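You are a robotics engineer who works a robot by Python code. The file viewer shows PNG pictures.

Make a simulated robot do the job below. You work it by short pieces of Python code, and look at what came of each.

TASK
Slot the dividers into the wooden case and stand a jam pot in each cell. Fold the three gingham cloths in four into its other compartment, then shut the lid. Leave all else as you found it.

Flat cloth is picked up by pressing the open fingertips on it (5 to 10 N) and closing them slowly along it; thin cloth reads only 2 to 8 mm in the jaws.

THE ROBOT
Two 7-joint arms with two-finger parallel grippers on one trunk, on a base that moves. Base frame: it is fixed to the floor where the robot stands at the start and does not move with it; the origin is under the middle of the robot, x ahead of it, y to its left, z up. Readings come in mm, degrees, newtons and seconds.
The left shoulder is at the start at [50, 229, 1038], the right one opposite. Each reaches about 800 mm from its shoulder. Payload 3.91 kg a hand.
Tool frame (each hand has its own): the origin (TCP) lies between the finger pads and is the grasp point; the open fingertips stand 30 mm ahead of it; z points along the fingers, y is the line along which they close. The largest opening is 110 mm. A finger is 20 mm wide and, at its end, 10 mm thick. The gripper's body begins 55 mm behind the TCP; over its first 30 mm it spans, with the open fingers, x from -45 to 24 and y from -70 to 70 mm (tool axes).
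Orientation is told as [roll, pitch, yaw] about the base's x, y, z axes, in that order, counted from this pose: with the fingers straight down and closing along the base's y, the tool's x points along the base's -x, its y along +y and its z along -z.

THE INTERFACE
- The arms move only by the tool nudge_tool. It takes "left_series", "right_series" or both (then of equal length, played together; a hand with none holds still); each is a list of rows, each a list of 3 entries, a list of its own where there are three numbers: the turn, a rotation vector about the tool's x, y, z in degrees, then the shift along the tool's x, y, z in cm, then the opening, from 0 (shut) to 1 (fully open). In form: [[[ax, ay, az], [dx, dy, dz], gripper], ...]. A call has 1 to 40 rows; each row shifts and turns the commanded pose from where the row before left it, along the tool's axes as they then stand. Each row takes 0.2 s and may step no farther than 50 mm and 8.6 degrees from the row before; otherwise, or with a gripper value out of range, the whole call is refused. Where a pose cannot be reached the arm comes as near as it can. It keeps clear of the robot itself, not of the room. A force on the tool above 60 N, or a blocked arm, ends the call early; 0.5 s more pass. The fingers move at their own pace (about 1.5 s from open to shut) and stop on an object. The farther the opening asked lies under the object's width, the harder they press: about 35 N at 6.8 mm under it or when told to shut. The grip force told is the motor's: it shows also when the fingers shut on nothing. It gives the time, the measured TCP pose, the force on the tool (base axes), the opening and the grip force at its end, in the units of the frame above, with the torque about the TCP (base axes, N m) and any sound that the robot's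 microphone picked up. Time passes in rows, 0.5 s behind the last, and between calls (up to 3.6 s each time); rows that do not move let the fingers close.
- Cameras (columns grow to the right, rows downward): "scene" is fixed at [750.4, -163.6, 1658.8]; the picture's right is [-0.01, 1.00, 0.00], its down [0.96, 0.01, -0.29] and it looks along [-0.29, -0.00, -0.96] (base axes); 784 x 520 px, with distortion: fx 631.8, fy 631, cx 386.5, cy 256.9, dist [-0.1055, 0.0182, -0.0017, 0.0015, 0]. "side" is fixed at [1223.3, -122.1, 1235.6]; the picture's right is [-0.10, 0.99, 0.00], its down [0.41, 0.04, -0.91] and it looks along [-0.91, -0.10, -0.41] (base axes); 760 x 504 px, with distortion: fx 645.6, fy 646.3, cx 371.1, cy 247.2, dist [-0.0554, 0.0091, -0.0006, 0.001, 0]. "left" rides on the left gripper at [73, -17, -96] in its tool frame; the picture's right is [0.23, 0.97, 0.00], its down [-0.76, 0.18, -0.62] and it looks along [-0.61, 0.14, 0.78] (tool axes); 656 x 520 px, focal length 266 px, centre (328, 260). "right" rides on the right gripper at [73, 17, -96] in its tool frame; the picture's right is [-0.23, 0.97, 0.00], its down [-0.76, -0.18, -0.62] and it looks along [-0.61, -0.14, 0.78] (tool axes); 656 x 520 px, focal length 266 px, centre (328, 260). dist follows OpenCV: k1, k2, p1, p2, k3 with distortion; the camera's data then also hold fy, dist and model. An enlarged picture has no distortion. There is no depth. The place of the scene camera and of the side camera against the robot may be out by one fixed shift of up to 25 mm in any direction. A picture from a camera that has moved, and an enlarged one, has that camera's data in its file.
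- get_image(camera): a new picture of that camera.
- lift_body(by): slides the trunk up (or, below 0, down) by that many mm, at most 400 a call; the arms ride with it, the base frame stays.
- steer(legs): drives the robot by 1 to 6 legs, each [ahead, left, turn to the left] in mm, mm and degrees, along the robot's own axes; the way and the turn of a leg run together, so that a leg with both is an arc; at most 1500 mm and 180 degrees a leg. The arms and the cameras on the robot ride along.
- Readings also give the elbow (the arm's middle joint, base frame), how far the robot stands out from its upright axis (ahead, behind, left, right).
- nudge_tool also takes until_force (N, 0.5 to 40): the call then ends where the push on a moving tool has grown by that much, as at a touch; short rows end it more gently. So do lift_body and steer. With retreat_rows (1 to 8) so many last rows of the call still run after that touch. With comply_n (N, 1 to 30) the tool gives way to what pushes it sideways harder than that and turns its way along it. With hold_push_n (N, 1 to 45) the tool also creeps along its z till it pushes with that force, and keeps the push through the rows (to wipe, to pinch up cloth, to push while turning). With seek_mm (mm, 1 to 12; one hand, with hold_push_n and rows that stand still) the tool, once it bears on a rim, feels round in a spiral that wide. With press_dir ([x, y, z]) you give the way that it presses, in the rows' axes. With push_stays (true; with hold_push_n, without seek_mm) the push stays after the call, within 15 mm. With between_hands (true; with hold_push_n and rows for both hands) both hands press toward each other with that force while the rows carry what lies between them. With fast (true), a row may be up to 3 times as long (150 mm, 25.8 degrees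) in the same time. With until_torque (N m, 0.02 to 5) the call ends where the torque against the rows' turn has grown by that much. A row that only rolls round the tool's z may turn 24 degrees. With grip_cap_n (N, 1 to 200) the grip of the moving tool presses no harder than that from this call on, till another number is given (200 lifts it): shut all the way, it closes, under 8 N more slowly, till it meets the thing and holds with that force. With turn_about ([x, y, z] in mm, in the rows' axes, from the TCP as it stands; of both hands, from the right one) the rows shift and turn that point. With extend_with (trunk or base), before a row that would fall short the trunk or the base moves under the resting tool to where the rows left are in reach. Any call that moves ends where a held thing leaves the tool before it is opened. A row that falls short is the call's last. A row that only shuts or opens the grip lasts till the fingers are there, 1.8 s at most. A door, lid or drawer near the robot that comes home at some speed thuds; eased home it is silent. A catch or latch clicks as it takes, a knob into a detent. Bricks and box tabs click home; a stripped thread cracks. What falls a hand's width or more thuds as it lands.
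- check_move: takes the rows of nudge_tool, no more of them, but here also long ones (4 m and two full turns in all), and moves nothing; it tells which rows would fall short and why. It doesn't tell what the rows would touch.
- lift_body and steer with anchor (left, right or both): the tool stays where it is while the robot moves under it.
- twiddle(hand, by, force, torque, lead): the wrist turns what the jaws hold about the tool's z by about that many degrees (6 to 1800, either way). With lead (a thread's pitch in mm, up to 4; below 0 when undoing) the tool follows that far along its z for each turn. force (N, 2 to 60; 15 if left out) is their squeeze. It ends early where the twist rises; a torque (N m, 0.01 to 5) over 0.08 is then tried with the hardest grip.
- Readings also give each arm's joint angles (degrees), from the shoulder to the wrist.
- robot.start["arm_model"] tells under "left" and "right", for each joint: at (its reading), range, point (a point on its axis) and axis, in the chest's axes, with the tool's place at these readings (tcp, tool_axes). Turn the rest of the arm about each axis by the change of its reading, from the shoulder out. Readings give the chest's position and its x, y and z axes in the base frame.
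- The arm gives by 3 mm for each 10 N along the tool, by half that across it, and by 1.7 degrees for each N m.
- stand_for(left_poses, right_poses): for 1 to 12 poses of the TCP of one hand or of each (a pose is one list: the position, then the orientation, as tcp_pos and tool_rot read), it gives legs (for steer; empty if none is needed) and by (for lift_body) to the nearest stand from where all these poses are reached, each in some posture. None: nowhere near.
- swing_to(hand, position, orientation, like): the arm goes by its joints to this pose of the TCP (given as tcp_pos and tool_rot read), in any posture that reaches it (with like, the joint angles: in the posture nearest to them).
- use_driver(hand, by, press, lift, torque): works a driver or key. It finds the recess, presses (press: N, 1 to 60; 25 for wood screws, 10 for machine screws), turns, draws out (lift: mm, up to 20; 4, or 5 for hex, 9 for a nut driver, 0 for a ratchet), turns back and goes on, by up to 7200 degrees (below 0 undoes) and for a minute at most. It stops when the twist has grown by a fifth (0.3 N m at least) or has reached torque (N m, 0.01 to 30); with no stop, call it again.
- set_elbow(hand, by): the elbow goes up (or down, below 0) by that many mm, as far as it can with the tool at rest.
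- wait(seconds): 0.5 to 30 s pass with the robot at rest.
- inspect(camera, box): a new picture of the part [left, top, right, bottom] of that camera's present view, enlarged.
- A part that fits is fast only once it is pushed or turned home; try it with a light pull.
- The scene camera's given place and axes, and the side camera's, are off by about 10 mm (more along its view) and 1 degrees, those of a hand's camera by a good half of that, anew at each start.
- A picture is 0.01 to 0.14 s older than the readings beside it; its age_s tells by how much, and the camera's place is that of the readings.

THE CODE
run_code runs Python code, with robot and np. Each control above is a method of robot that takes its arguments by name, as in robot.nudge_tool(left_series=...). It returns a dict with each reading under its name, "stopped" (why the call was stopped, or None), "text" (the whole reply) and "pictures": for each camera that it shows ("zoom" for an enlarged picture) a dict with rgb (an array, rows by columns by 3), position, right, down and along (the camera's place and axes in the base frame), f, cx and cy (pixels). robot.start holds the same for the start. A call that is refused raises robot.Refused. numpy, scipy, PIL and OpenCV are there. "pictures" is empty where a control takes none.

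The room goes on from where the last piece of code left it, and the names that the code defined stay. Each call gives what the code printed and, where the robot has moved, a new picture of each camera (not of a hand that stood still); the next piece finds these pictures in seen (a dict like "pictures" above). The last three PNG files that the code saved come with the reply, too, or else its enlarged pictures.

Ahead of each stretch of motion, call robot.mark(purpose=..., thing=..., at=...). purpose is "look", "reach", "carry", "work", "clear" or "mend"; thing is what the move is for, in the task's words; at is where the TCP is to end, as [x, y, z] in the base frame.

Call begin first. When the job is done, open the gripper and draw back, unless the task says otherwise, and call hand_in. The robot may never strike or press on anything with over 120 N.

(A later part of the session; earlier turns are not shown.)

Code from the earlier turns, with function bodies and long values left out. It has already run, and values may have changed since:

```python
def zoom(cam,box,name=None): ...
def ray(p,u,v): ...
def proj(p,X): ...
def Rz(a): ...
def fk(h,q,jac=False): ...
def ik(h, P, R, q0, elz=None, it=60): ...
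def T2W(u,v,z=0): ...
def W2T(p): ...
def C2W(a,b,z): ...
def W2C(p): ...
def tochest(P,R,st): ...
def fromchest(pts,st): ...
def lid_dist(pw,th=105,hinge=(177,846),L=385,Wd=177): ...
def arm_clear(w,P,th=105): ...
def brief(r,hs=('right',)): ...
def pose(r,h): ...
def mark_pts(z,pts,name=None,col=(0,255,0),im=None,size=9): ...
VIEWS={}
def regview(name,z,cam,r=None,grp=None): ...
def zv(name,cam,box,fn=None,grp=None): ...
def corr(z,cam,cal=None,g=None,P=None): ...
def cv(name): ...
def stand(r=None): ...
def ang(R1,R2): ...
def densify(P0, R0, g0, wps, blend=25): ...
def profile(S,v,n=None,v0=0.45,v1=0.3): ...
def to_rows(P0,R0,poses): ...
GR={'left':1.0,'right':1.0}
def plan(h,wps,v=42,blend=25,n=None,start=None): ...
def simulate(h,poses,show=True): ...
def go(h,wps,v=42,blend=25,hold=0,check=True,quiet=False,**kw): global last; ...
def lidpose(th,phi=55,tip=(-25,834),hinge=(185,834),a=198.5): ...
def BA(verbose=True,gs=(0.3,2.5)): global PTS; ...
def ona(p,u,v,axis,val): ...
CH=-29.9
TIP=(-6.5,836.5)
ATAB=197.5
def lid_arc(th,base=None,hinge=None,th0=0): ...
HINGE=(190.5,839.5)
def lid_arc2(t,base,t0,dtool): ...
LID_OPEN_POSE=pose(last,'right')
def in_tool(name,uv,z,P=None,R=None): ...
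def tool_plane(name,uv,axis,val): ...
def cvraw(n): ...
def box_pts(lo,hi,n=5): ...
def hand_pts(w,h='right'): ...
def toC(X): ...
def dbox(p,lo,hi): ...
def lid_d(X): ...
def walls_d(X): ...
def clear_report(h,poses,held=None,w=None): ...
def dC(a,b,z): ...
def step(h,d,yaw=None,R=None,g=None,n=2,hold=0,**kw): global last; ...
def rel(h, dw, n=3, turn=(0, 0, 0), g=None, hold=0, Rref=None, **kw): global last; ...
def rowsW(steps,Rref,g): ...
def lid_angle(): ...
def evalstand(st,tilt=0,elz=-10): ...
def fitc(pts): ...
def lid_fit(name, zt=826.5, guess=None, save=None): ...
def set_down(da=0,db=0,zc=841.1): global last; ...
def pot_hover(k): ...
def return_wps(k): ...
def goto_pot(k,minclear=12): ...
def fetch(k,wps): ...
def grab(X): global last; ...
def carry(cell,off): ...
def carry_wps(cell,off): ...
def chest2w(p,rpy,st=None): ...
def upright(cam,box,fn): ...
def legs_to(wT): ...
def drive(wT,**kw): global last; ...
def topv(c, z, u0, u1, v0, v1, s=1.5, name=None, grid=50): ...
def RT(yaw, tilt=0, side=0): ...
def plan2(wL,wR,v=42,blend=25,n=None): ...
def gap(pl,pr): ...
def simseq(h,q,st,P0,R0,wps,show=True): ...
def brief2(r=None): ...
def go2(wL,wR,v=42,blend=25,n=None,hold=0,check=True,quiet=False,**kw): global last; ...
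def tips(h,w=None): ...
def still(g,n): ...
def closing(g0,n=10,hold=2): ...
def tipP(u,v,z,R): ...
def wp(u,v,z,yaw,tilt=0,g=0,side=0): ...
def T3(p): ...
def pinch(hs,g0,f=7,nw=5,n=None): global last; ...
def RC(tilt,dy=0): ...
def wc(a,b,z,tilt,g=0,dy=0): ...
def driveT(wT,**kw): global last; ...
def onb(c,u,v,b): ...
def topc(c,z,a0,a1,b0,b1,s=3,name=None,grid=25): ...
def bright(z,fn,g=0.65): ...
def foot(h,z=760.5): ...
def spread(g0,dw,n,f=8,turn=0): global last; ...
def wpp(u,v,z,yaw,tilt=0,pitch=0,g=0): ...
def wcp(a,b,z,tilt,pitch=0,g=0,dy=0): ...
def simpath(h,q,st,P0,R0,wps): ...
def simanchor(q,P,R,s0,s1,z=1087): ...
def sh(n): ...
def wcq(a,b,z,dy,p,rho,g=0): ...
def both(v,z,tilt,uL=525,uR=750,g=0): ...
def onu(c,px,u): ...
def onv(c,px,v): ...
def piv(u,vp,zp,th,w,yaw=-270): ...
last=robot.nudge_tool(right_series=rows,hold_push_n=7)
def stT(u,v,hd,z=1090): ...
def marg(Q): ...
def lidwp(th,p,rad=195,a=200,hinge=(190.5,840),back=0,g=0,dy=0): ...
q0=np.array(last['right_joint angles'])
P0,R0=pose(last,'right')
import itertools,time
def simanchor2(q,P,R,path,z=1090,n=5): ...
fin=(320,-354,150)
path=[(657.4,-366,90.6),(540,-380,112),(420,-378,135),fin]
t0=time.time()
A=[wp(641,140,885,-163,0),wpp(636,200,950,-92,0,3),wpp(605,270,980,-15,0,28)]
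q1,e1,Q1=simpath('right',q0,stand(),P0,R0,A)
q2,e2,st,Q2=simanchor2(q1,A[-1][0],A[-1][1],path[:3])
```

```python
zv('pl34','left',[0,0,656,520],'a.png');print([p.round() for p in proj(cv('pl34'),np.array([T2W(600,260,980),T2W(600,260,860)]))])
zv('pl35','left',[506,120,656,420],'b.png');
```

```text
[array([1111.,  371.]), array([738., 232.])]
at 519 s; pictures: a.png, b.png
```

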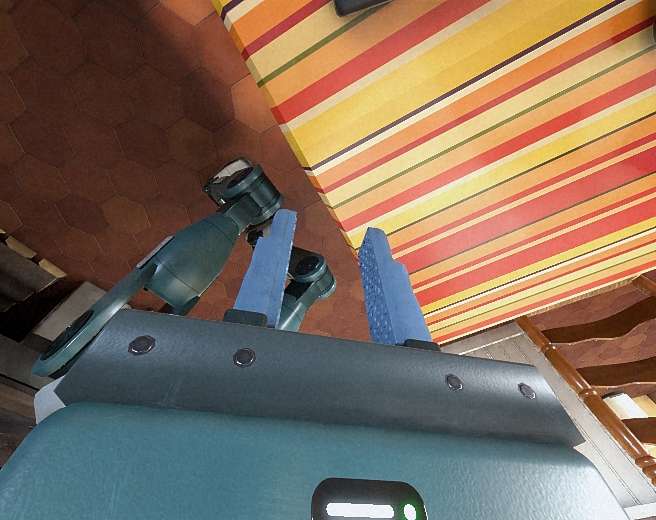

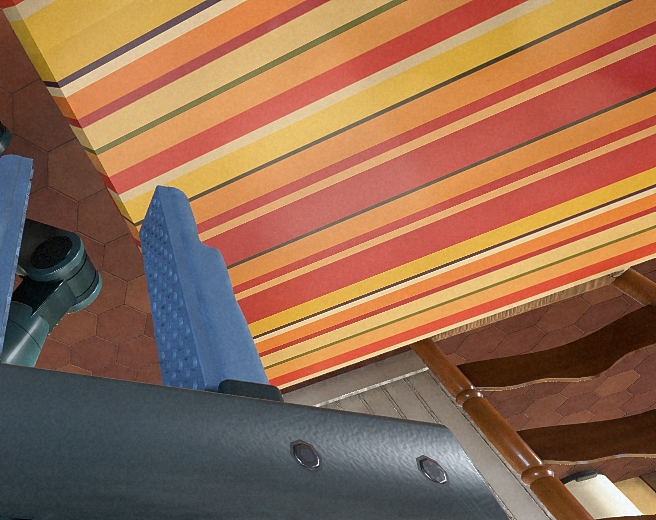

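```python
robot.mark(purpose='carry',thing='purple gingham cloth',at=[float(x) for x in pose(last,'right')[0]])
driveT([(545,-383,111),(425,-380,134)],anchor='right')
```

```text
[[  4. 114.  20.]
 [ 67. 100.  23.]]
t=526.2 stopped=None baseT=[ 424.4 -382.6] hd=133.7 chestz=1091.5
 left: T=[  20.3 -286.1  922.6] tip=[  18.5 -284.3  892.7] z=[-0.06, 0.059, -0.996] x=[-0.996, -0.064, 0.056] F=[-0.1 -0.8  0.1] w=38.1 g=0.1
    q=[87.5, 64.1, -82.7, 132.8, -91.8, 92.9, 118.5] elb=[ -77. -577. 1088.]
 right: T=[ 602.4  255.9 1006.1] tip=[606.4 269.5 979.7] z=[0.131, 0.454, -0.881] x=[-0.233, -0.85, -0.473] F=[ 0.4  0.1 -0.8] w=2.4 g=34.3
    q=[107.4, 101.4, -88.9, 114.2, -112.7, 98.1, -113.7] elb=[ 806.   -2. 1080.]
  stops so far: 3
at 526 s; pictures: scene, left, side
```

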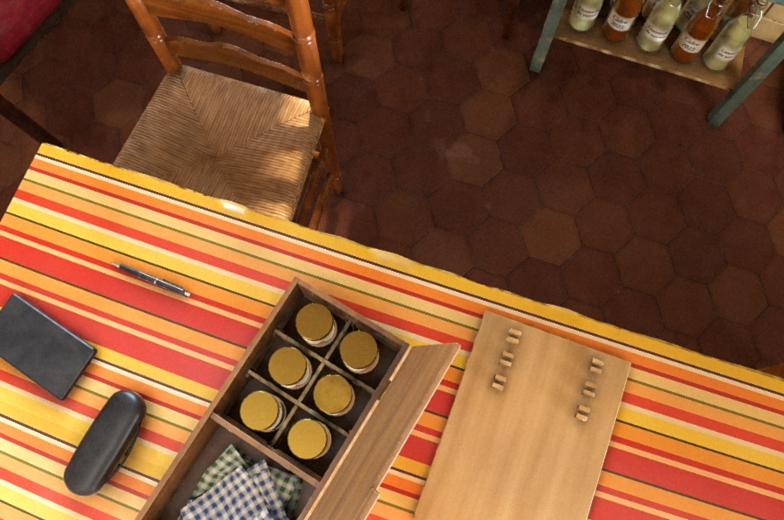

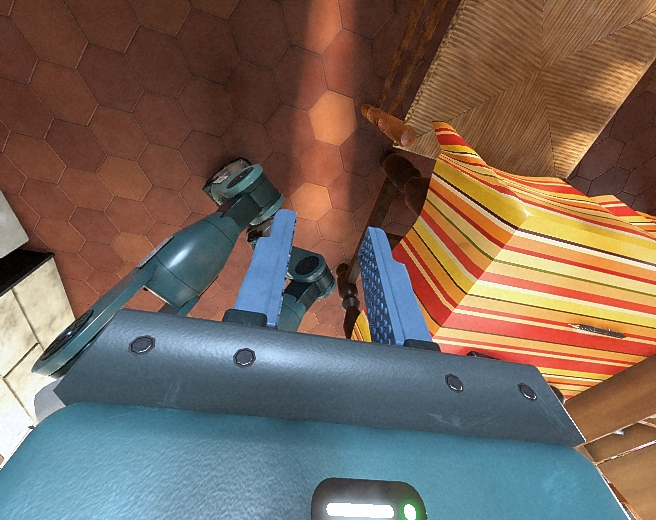

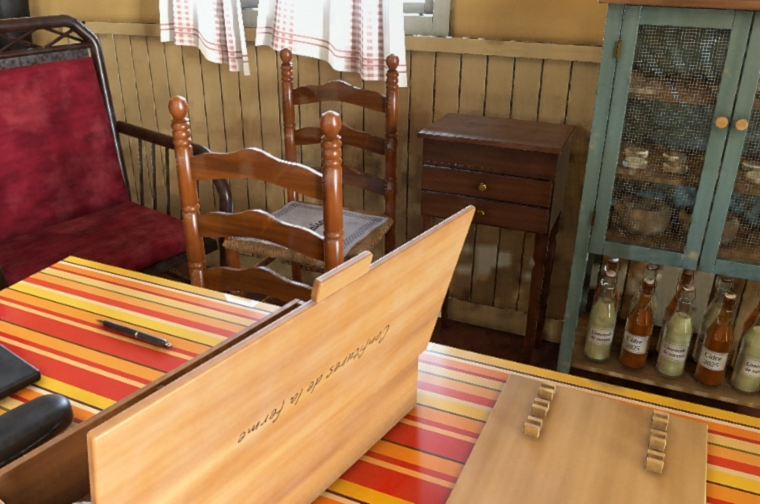

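```python
robot.mark(purpose='carry',thing='purple gingham cloth',at=[float(x) for x in T2W(292,310,1006)])
driveT([(312,-353,151)])
zoom('scene',[0,330,300,520],'a.png');zoom('side',[0,250,300,504],'b.png')
```

```text
[[107.  45.  17.]]
t=528.0 stopped=None baseT=[ 312.9 -349.8] hd=150.9 chestz=1091.7
 left: T=[-100.1 -380.1  922.7] tip=[-102.2 -379.   892.8] z=[-0.072, 0.038, -0.997] x=[-0.933, -0.356, 0.054] F=[ 0.1 -0.8 -0.8] w=38.1 g=0.0
    q=[87.5, 64.1, -82.7, 132.8, -91.8, 92.9, 118.5] elb=[-108. -686. 1088.]
 right: T=[ 295.6  309.8 1006.1] tip=[295.3 324.  979.7] z=[-0.009, 0.473, -0.881] x=[0.029, -0.881, -0.473] F=[-0.1  0.2 -0.5] w=2.4 g=34.4
    q=[107.4, 101.3, -89.0, 114.2, -112.7, 98.1, -113.8] elb=[ 566.  124. 1080.]
  stops so far: 3
at 528 s; pictures: scene, right, left, side, a.png, b.png
```

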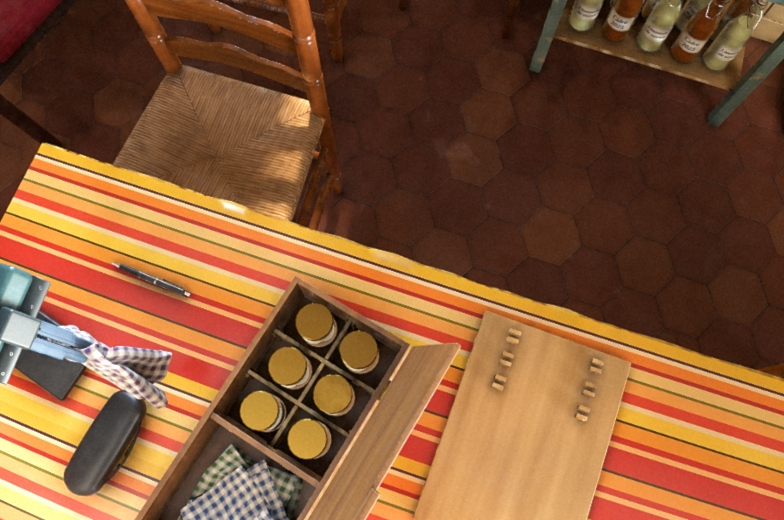

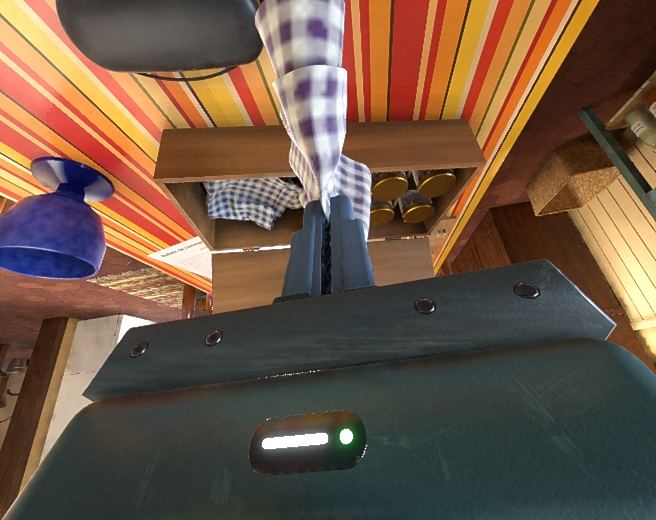

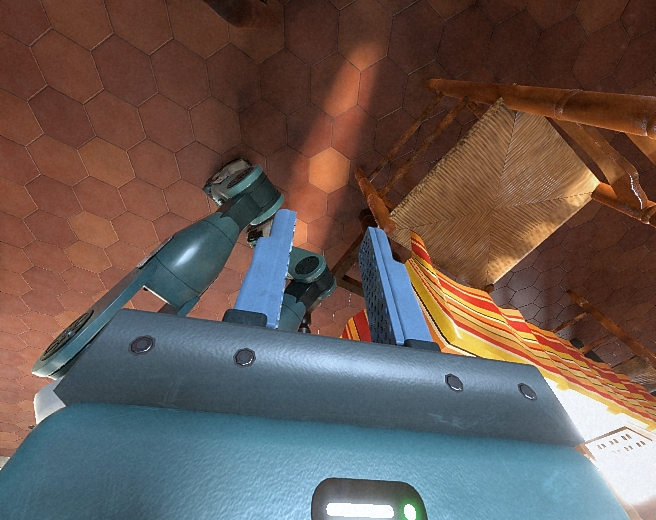

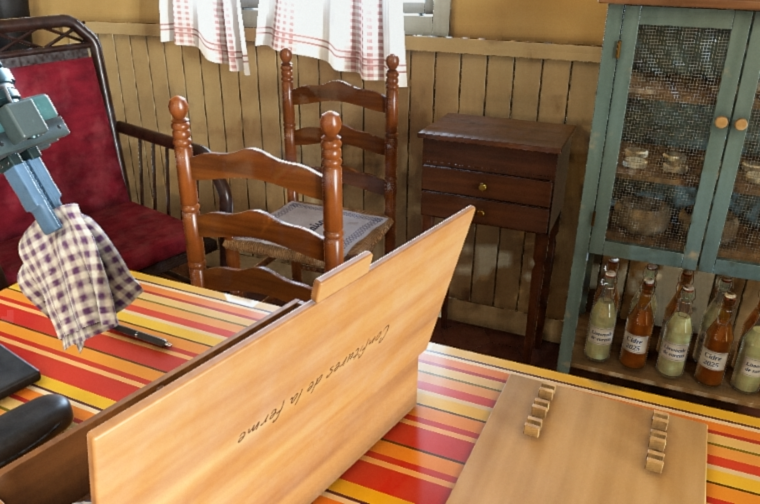

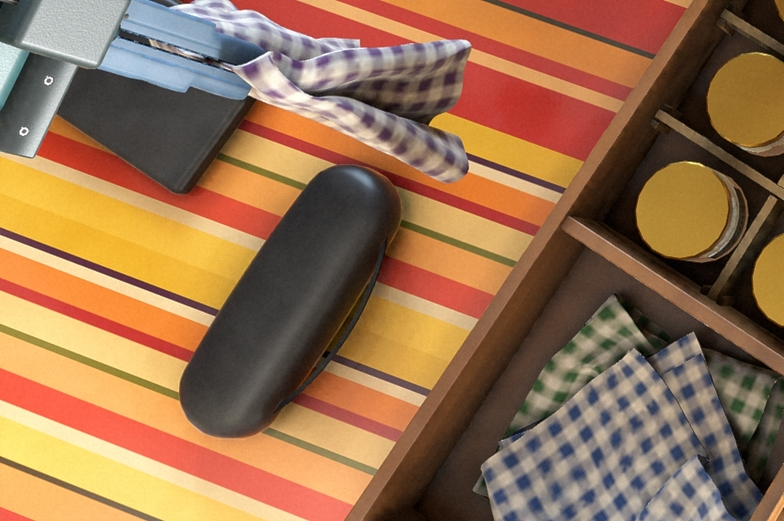

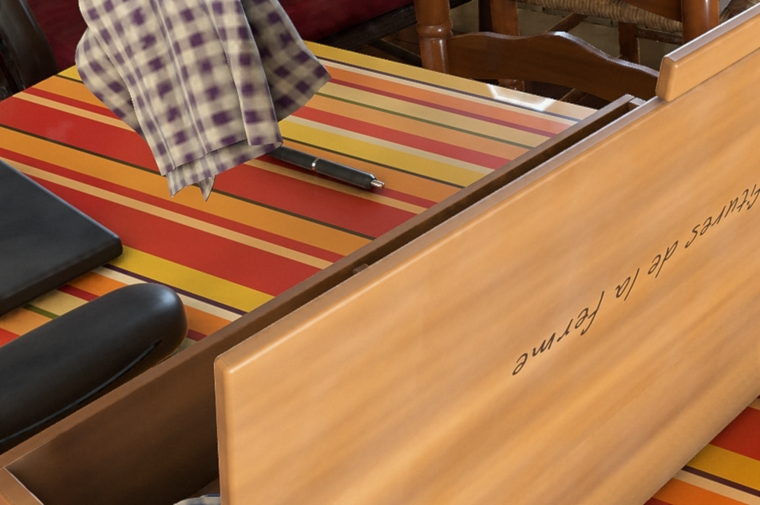

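```python
zoom('side',[0,170,200,370],'b.png');zoom('scene',[40,300,200,420],'a.png')
zv('pr36','right',[160,130,480,290],'c.png');
```

```text
at 530 s; pictures: b.png, a.png, c.png
```

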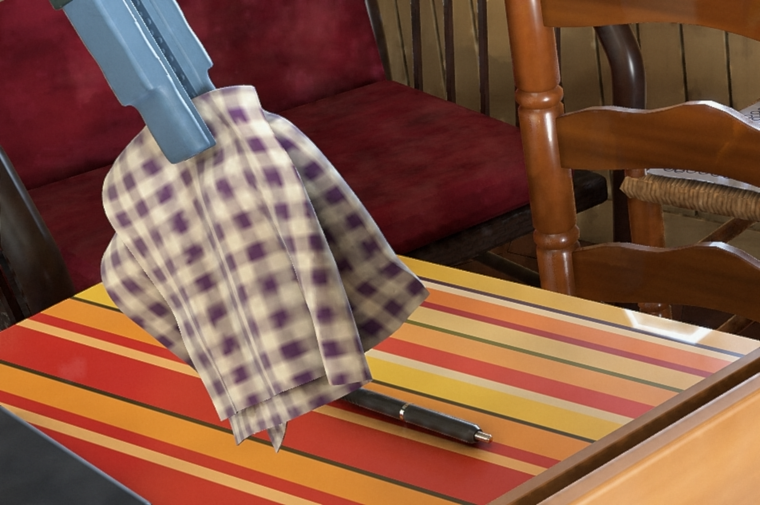

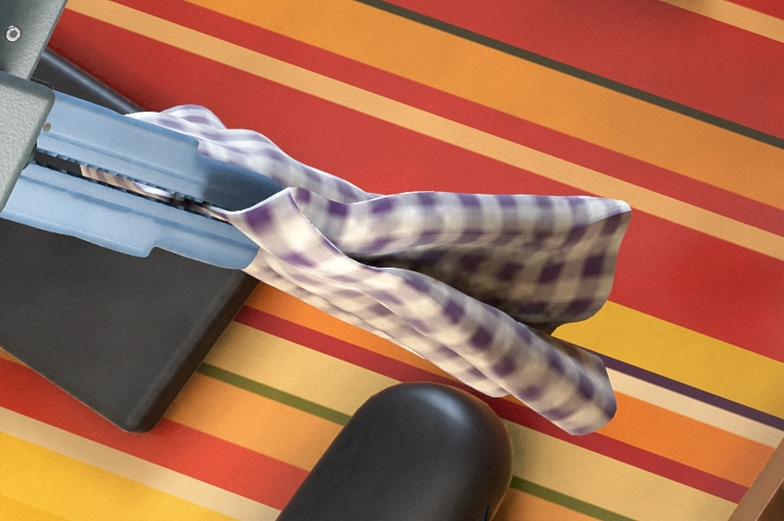

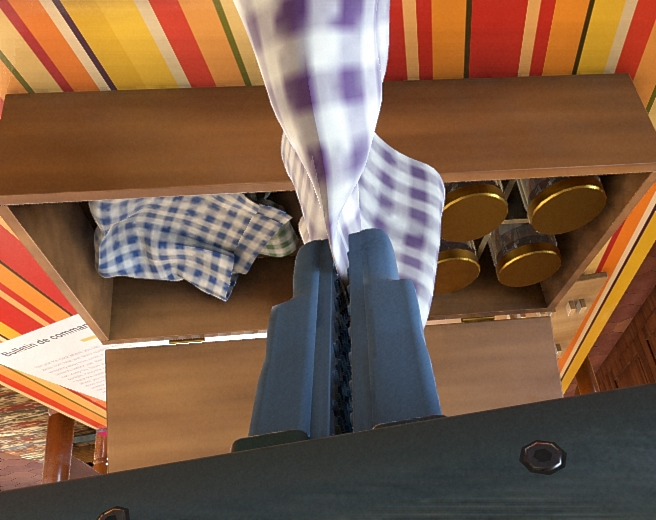

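```python
zv('pr37','right',[130,100,510,300])
im=topc(cv('pr37'),838,-40,430,-30,230,1.7,'a.png')
sc_=robot.get_image(camera='scene')['pictures']['scene']
q0=np.array(last['right_joint angles']);P0,R0=pose(last,'right')
lay3=[wcq(85,62,990,20,42,10),wcq(108,64,955,18,40,15),wcq(168,104,890,8,33,22),wcq(228,130,856,0,28,25),wcq(292,126,850,0,28,20),wcq(338,123,835,0,26,11),wcq(359,122,815,0,24,3)]
q2,e2,Q2=simpath('right',q0,stand(),P0,R0,lay3);print(e2,marg(Q2))
for w in lay3:
    X=w[0]+hand_pts(3,'right')@w[1].T;print(np.round(lid_d(X).min()),np.round(walls_d(X).min()))
```

```text
0.01563108403634378 [63. 48. 43. 35. 48. 22. 11.]
152.0 152.0
140.0 120.0
84.0 50.0
51.0 19.0
54.0 46.0
56.0 25.0
61.0 4.0
at 530 s; pictures: a.png
```

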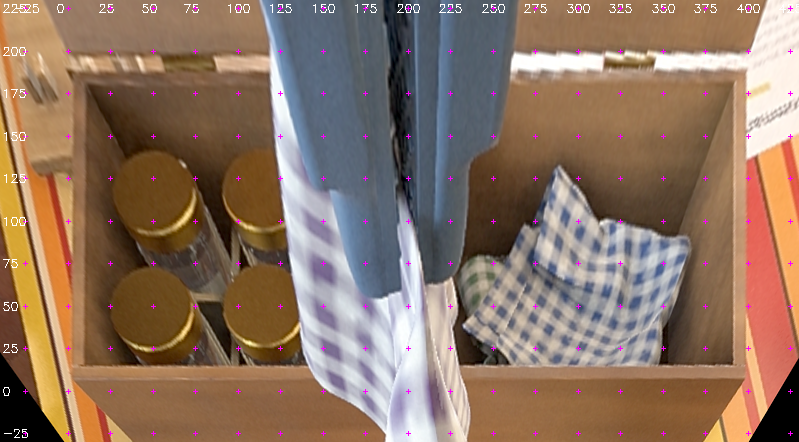

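```python
robot.mark(purpose='carry',thing='purple gingham cloth',at=[float(x) for x in lay3[-1][0]])
r=go('right',lay3[:4],v=24,blend=25,hold=1,quiet=True)
brief2();print(W2C(tips('right').mean(0)))
zoom('scene',[150,290,390,470],'a.png');zv('pr38','right',[150,0,656,400],'b.png');
```

```text
t=534.5 stopped=None baseT=[ 312.4 -349.8] hd=150.9 chestz=1091.7
 left: T=[-100.4 -380.1  922.8] tip=[-102.6 -379.   892.9] z=[-0.075, 0.039, -0.996] x=[-0.932, -0.358, 0.056] F=[ 0.1 -0.9 -0.6] w=38.1 g=0.1
    q=[87.5, 64.1, -82.7, 132.8, -91.8, 92.9, 118.5] elb=[-108. -686. 1088.]
 right: T=[363.2 542.6 880.1] tip=[353.6 557.8 856.1] z=[-0.322, 0.508, -0.799] x=[-0.182, -0.862, -0.474] F=[ 0.3  0.3 -0.7] w=2.4 g=35.1
    q=[80.6, 87.3, -95.0, 46.4, -68.8, 43.7, -161.1] elb=[ 502.  160. 1084.]
  right joints allow a turn about the tool's z of: [330.0, -10.0] | stops so far: 3
[227.623 130.014 856.122]
at 535 s; pictures: scene, right, side, a.png, b.png
```

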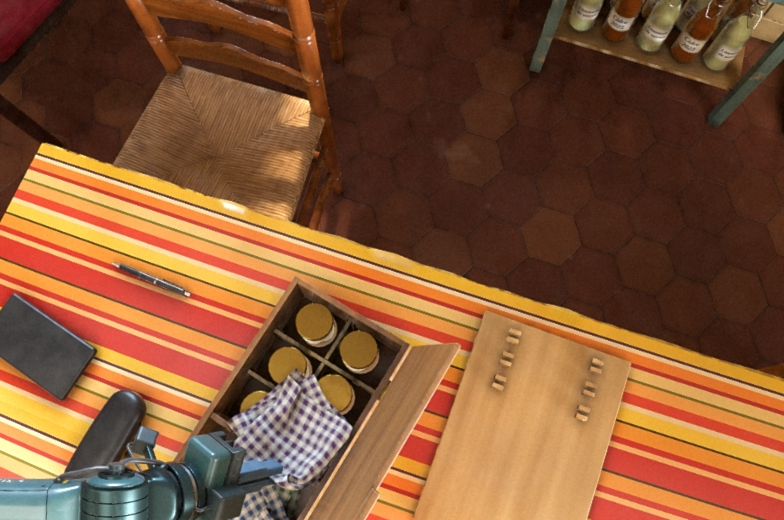

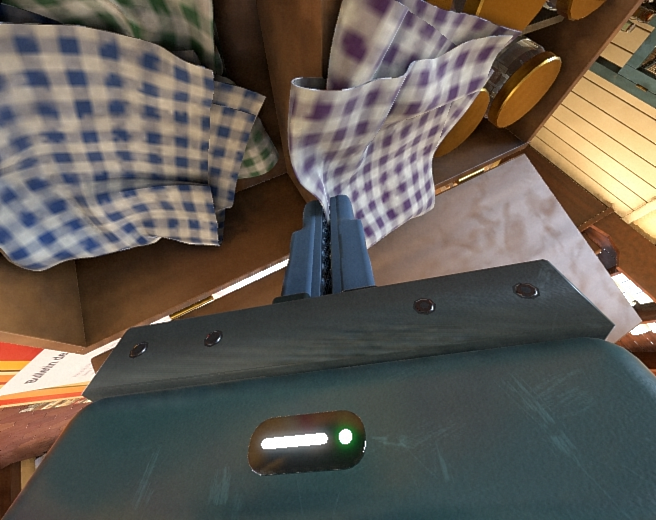

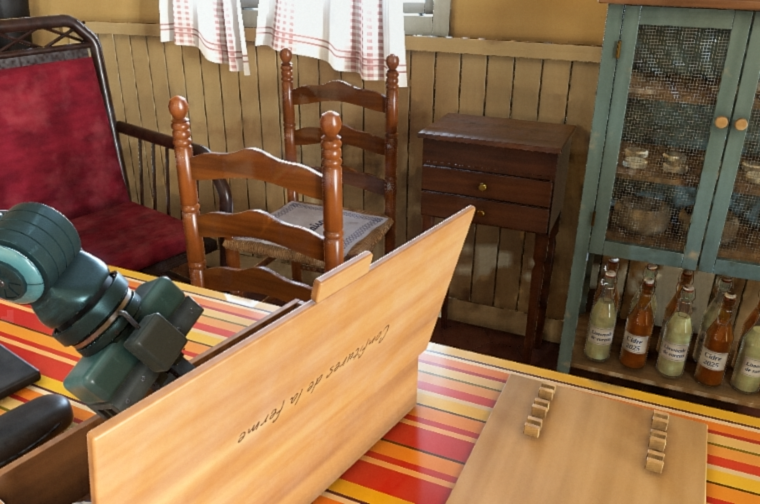

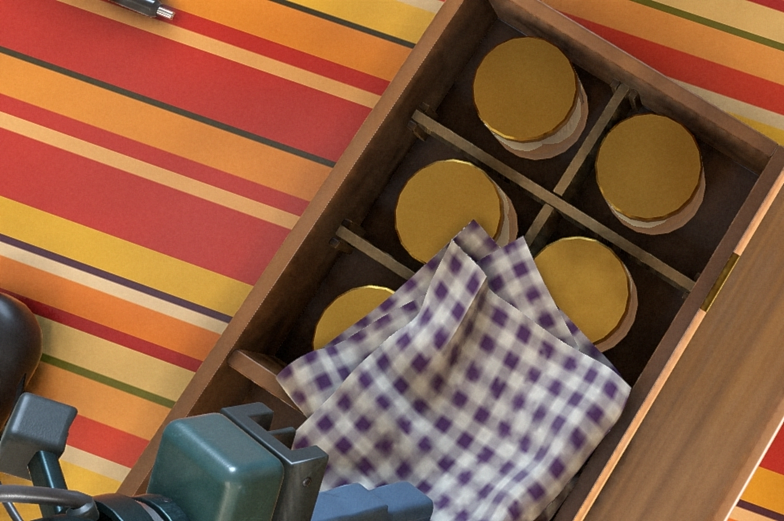

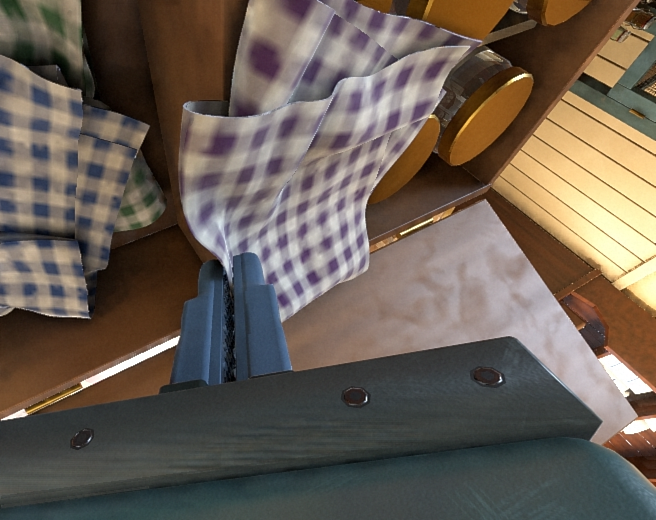

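```python
zv('ps39','scene',[150,290,420,520])
im=topc(cv('ps39'),840,20,330,-20,210,2.6,'a.png')
zv('pr39','right',[0,0,656,520])
im=topc(cv('pr39'),845,60,420,-20,210,2.2,'b.png')
im=topc(cv('pr39'),795,180,420,-20,210,3,'c.png')
```

```text
at 535 s; pictures: a.png, b.png, c.png
```

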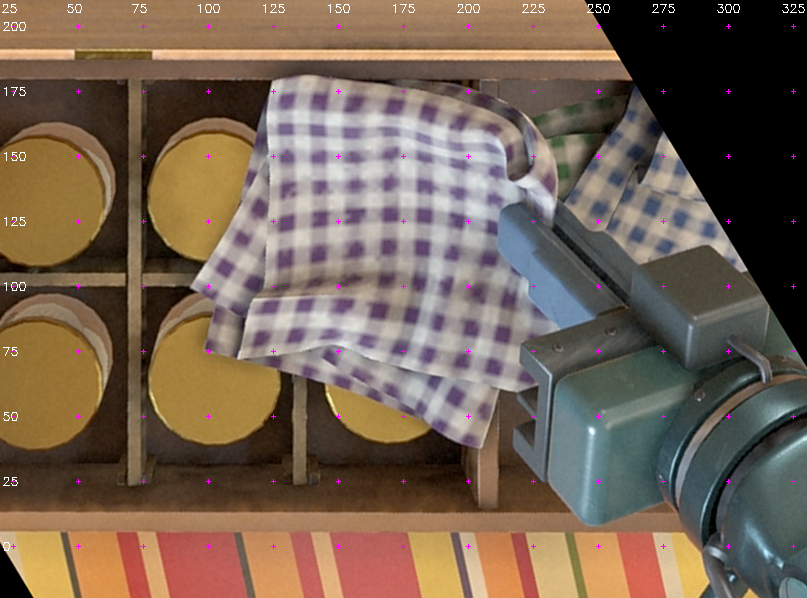

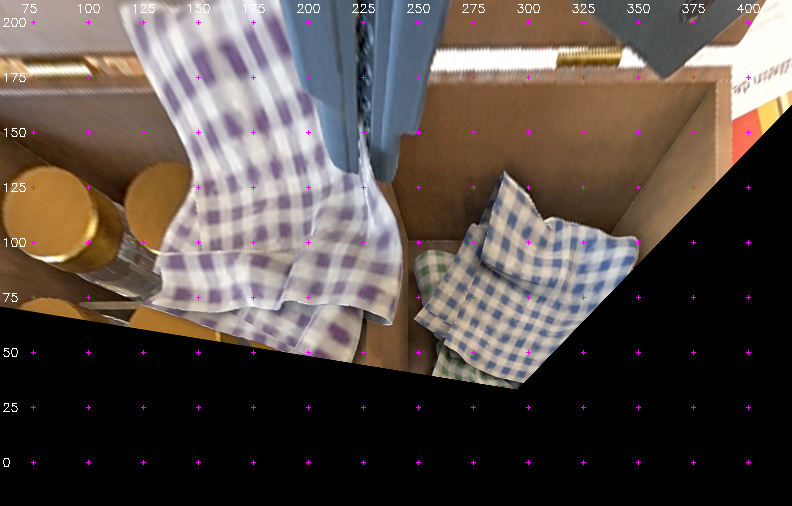

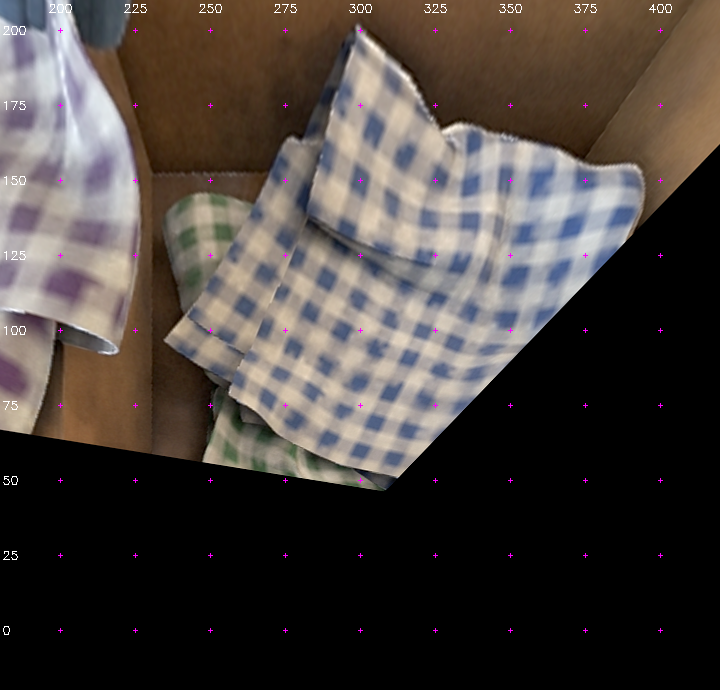

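```python
L4=[wcq(292,122,854,0,28,20),wcq(340,118,842,0,26,11),wcq(360,117,815,0,24,3)]
r=go('right',L4,v=13,blend=15,hold=2,quiet=True)
brief2();print(W2C(tips('right').mean(0)))
zv('ps40','scene',[130,380,350,520],'a.png');zv('pr40','right',[150,0,656,400],'b.png');
```

```text
t=537.9 stopped=None baseT=[ 312.4 -349.8] hd=150.9 chestz=1091.7
 left: T=[-100.5 -380.1  922.8] tip=[-102.7 -379.   892.9] z=[-0.074, 0.039, -0.996] x=[-0.933, -0.356, 0.056] F=[ 0.  -0.4 -0.4] w=38.1 g=0.0
    q=[87.5, 64.1, -82.7, 132.8, -91.8, 92.9, 118.5] elb=[-108. -686. 1088.]
 right: T=[478.7 505.1 842.5] tip=[479.7 517.2 815.1] z=[0.032, 0.406, -0.914] x=[-0.196, -0.894, -0.404] F=[ 0.2  0.7 -0.5] w=2.4 g=35.3
    q=[72.6, 94.4, -93.7, 52.0, -86.3, 52.3, -146.9] elb=[ 537.  144. 1092.]
  right joints allow a turn about the tool's z of: [320.0, -20.0] | stops so far: 3
[359.46  116.95  815.094]
at 538 s; pictures: scene, right, side, a.png, b.png
```

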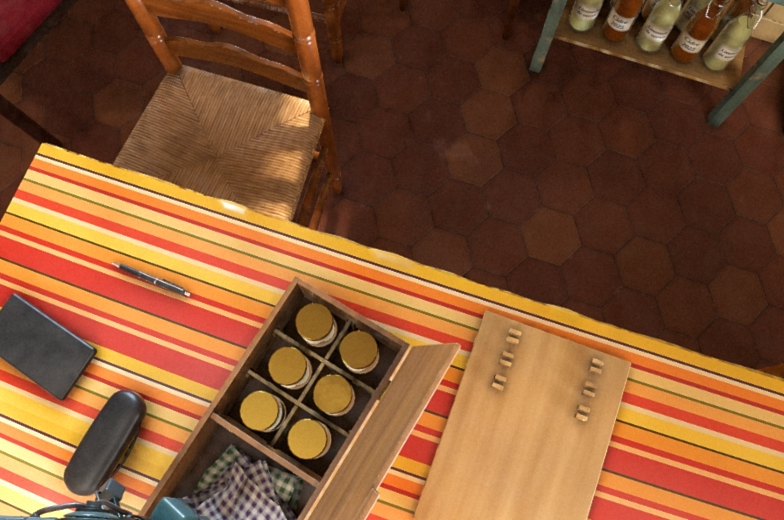

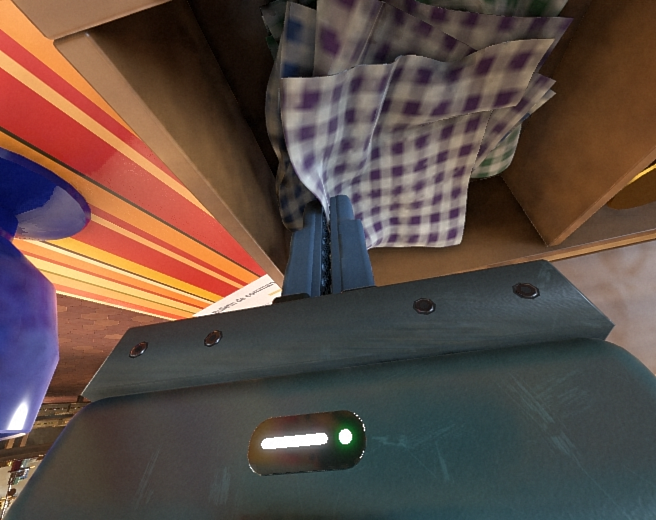

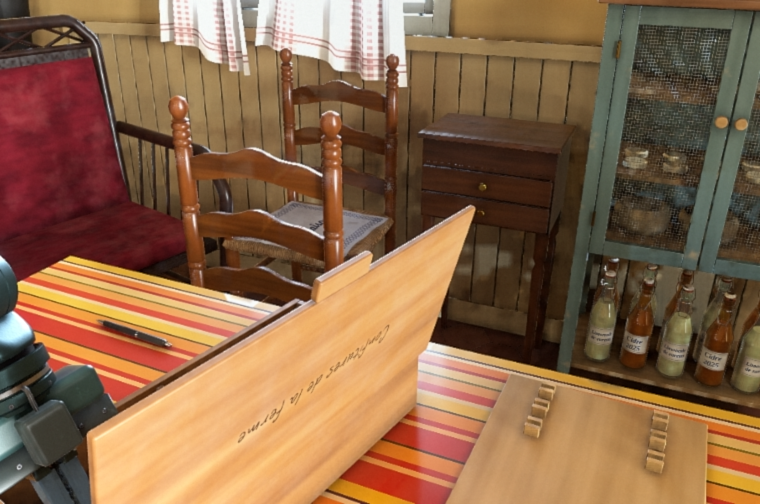

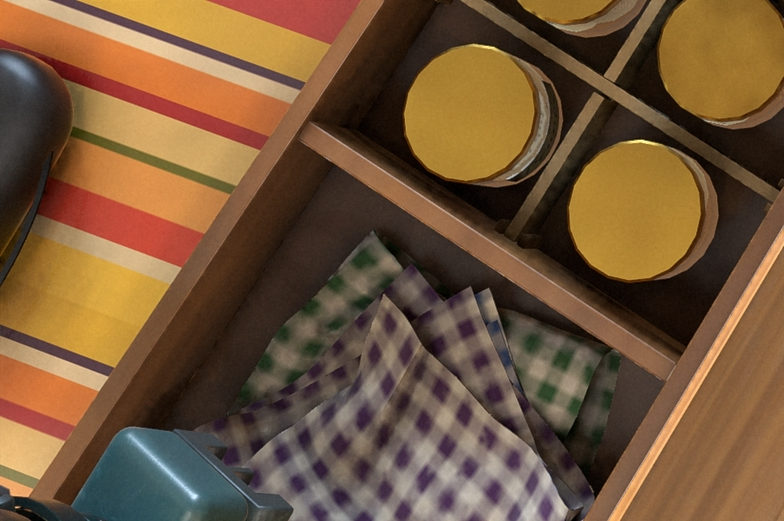

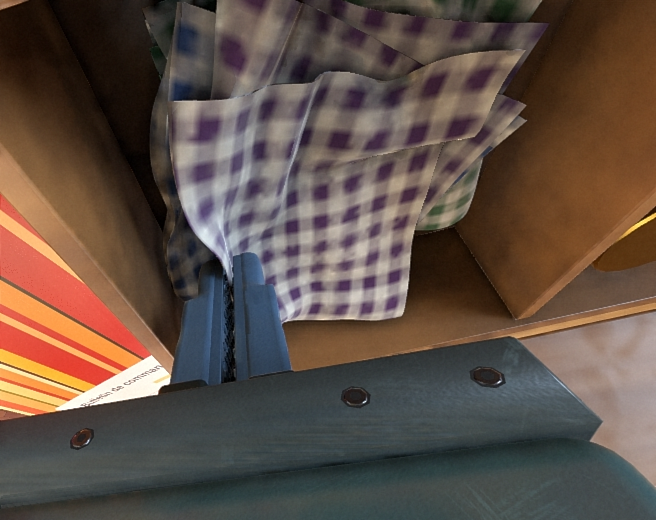

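```python
r=go('right',[wcq(361,116,799,0,24,2)],v=6,blend=2,quiet=True,until_force=2.5)
brief2();c_=W2C(tips('right').mean(0));print(c_)
robot.mark(purpose='clear',thing='purple gingham cloth',at=[float(x) for x in wcq(325,80,905,0,24,0)[0]])
last=robot.nudge_tool(right_series=still(0.16,2));GR['right']=0.16
zv('pr41','right',[150,0,656,400],'b.png');print(last['right_grip_width'],last['right_force'])
```

```text
t=539.6 stopped=None baseT=[ 312.4 -349.8] hd=150.9 chestz=1091.7
 left: T=[-100.4 -380.1  922.8] tip=[-102.6 -379.   892.9] z=[-0.074, 0.039, -0.996] x=[-0.933, -0.356, 0.056] F=[-0.2 -0.5 -0.2] w=38.1 g=0.0
    q=[87.5, 64.1, -82.7, 132.8, -91.8, 92.9, 118.5] elb=[-108. -686. 1088.]
 right: T=[480.5 503.5 826.7] tip=[482.  515.6 799.3] z=[0.051, 0.403, -0.914] x=[-0.196, -0.893, -0.405] F=[-0.1 -0.1 -0.1] w=2.4 g=35.3
    q=[70.7, 93.4, -95.5, 51.5, -85.3, 50.0, -145.8] elb=[ 532.  146. 1089.]
  right joints allow a turn about the tool's z of: [310.0, -20.0] | stops so far: 3
[362.073 115.871 799.291]
17.5 [0.0, -0.1, 0.0]
at 540 s; pictures: scene, right, side, b.png
```

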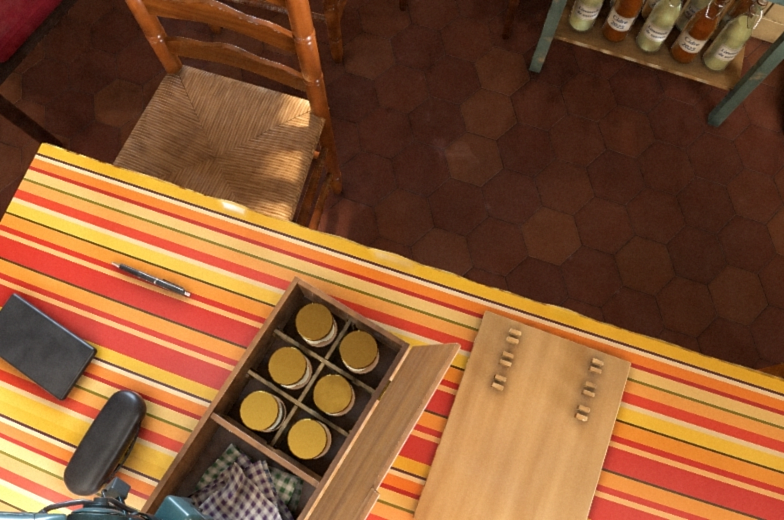

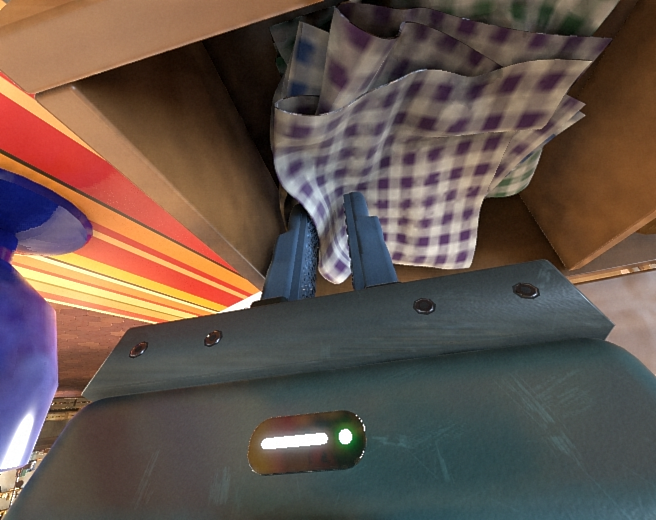

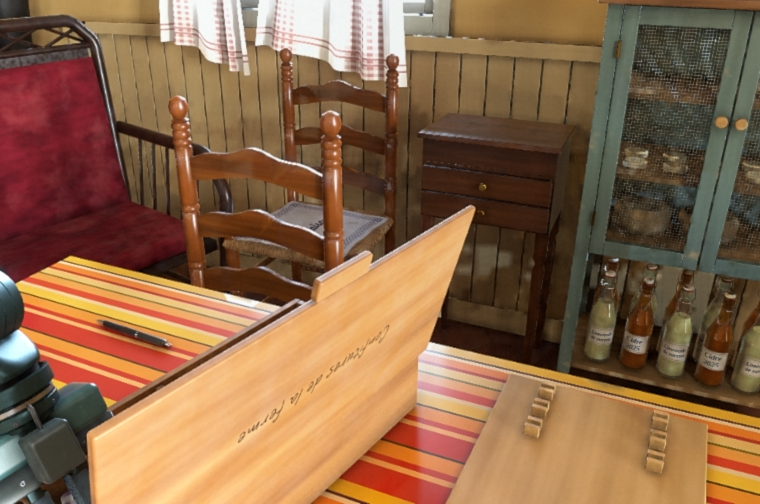

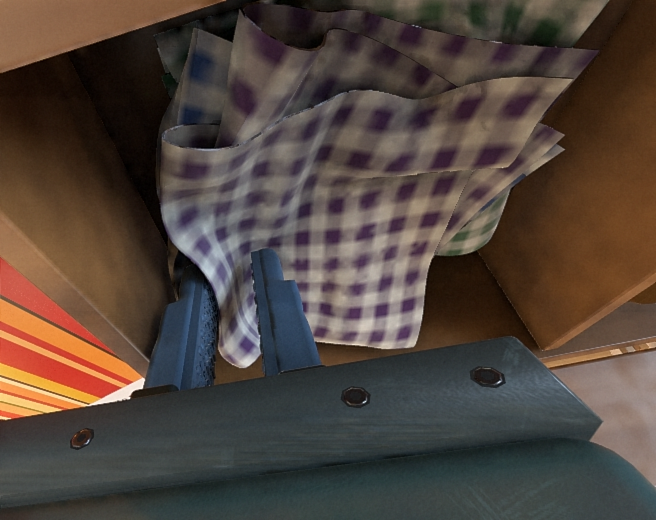

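```python
L5=[wcq(362,98,845,0,24,2,0.17),wcq(335,85,905,0,24,0,0.3)]
r=go('right',L5,v=16,blend=15,hold=2,quiet=True)
brief2();print(W2C(tips('right').mean(0)))
zv('ps42','scene',[130,380,350,520],'a.png');zv('pr42','right',[150,0,560,325],'b.png');
bright(VIEWS['pr42']['z'],'b.png',0.7)
```

```text
t=542.9 stopped=None baseT=[ 312.4 -349.8] hd=150.9 chestz=1092.0
 left: T=[-100.4 -380.1  922.8] tip=[-102.6 -379.   892.9] z=[-0.074, 0.037, -0.997] x=[-0.933, -0.356, 0.056] F=[-0.2 -0.8 -0.3] w=38.1 g=0.0
    q=[87.5, 64.1, -82.7, 132.8, -91.8, 92.8, 118.5] elb=[-108. -686. 1088.]
 right: T=[446.  478.7 933.2] tip=[448.4 490.8 905.8] z=[0.083, 0.401, -0.912] x=[-0.196, -0.891, -0.41] F=[ 0.   0.  -0.5] w=32.9 g=0.0
    q=[79.5, 99.2, -79.3, 67.0, -104.7, 72.8, -136.5] elb=[ 558.  131. 1101.]
  right joints allow a turn about the tool's z of: [310.0, -30.0] | stops so far: 3
[334.523  84.524 905.837]
at 543 s; pictures: scene, right, side, a.png, b.png
```

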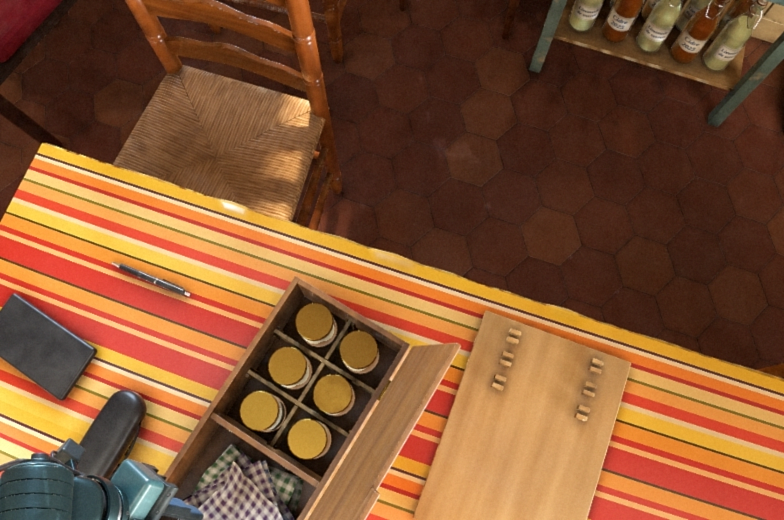

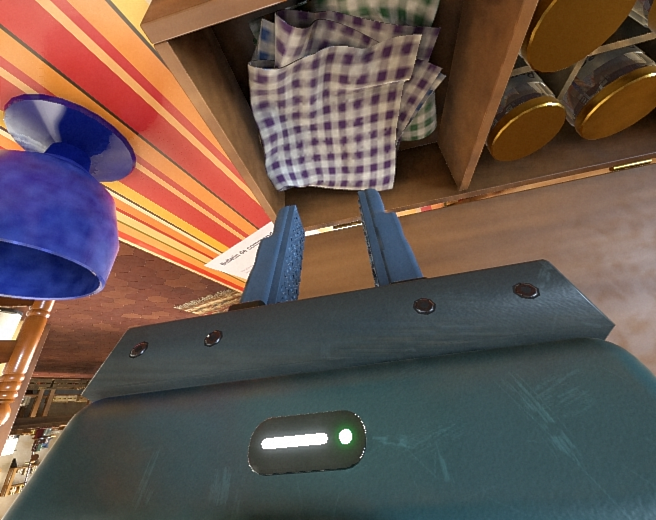

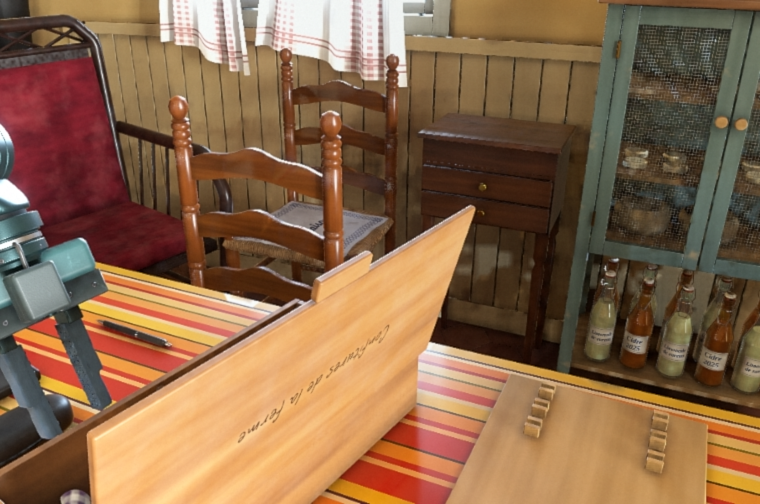

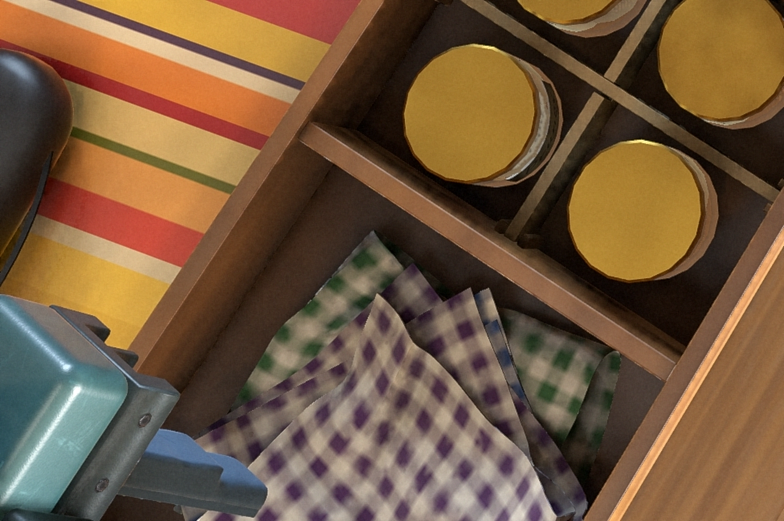

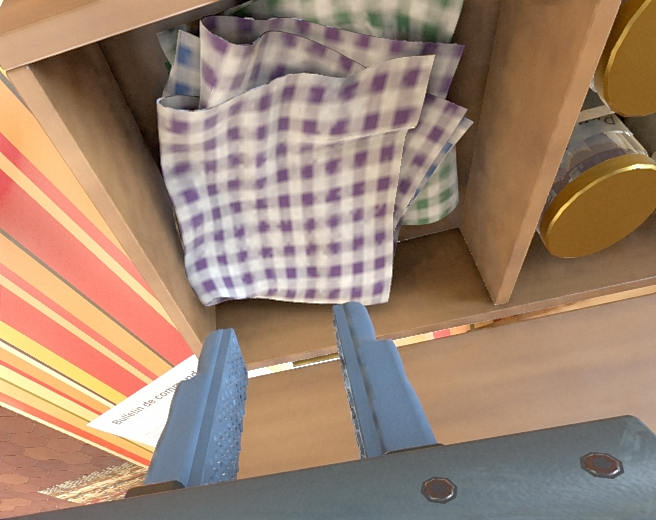

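```python
def tri2(obs):
    A=np.zeros((3,3));b=np.zeros(3);Rr=[]
    for n,px in obs:
        o,d=ray(cv(n),*px);d=d/np.linalg.norm(d);Mx=np.eye(3)-np.outer(d,d);A+=Mx;b+=Mx@o;Rr.append((o,Mx))
    X=np.linalg.solve(A,b);return X,[round(float(np.linalg.norm(Mx@(X-o))),1) for o,Mx in Rr]
for nm,o in (('spine-left',[('pr41',(416,347)),('pr42',(388,302))]),('c1',[('pr41',(573,78)),('pr42',(435,56))]),('c2',[('pr41',(600,50)),('pr42',(465,44))]),('c3',[('pr41',(564,135)),('pr42',(467,109))]),('c4 (blue?)',[('pr41',(564,149)),('pr42',(473,121))]),('foldfront',[('pr41',(163,133)),('pr42',(158,99))])):
    X,e=tri2(o);print(nm,W2C(X).round(),e)
c=cv('pr42')
for b_ in (160,170,180):
    o,d=ray(c,206,305);oc=W2C(o);dc=Rz(-CH)@d;print('foldback at b',b_,(oc+dc*(b_-oc[1])/dc[1]).round())
zoom('side',[20,440,140,504],'a.png')
```

```text
spine-left [282. 172. 824.] [0.4, 0.4]
c1 [259.  65. 797.] [0.9, 0.9]
c2 [243.  69. 784.] [0.1, 0.1]
c3 [238.  94. 787.] [0.0, 0.0]
c4 (blue?) [234. 101. 787.] [0.0, 0.0]
foldfront [369.  49. 802.] [0.5, 0.5]
foldback at b 160 [392. 160. 805.]
foldback at b 170 [396. 170. 795.]
foldback at b 180 [400. 180. 785.]
at 543 s; pictures: a.png
```

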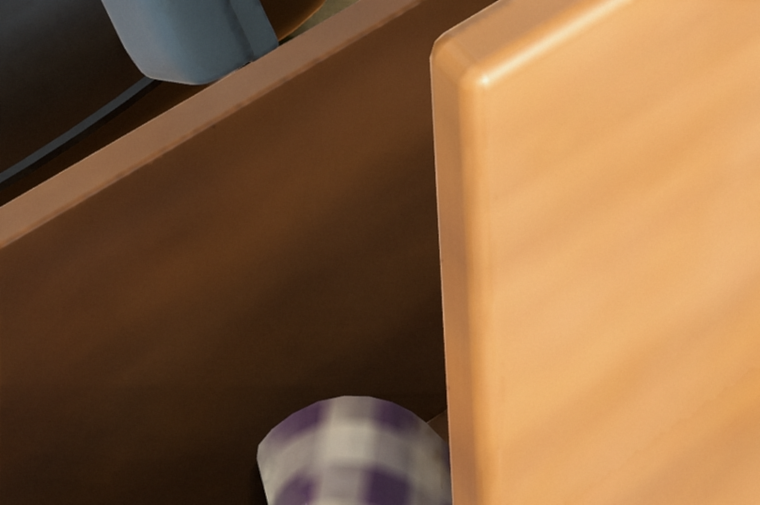

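```python
zv('pd43','side',[20,440,140,504])
for px in ((206,305),(210,303),(216,300)):
    for ps in ((345,398),(400,408),(290,418)):
        X,e=tri2([('pd43',ps),('pr42',px)]);print(px,ps,W2C(X).round(),e)
zv('pd44','side',[290,230,400,320],'a.png');zv('ps44','scene',[330,460,420,520],'b.png');
print(LID_OPEN_POSE,HINGE,TIP,ATAB)
```

```text
(206, 305) (345, 398) [361. 103. 865.] [9.5, 9.5]
(206, 305) (400, 408) [360. 107. 863.] [12.2, 12.2]
(206, 305) (290, 418) [364. 102. 865.] [6.4, 6.4]
(210, 303) (345, 398) [360. 103. 864.] [8.7, 8.7]
(210, 303) (400, 408) [359. 107. 862.] [11.4, 11.4]
(210, 303) (290, 418) [363. 102. 865.] [5.5, 5.5]
(216, 300) (345, 398) [359. 102. 863.] [7.4, 7.4]
(216, 300) (400, 408) [357. 106. 861.] [10.1, 10.1]
(216, 300) (290, 418) [362. 101. 864.] [4.3, 4.3]
(array([ 844.7, -175.3, 1042.4]), array([[ 0.362,  0.869, -0.339],
       [ 0.634, -0.495, -0.594],
       [-0.683,  0.   , -0.73 ]])) (190.5, 839.5) (-6.5, 836.5) 197.5
at 543 s; pictures: a.png, b.png
```

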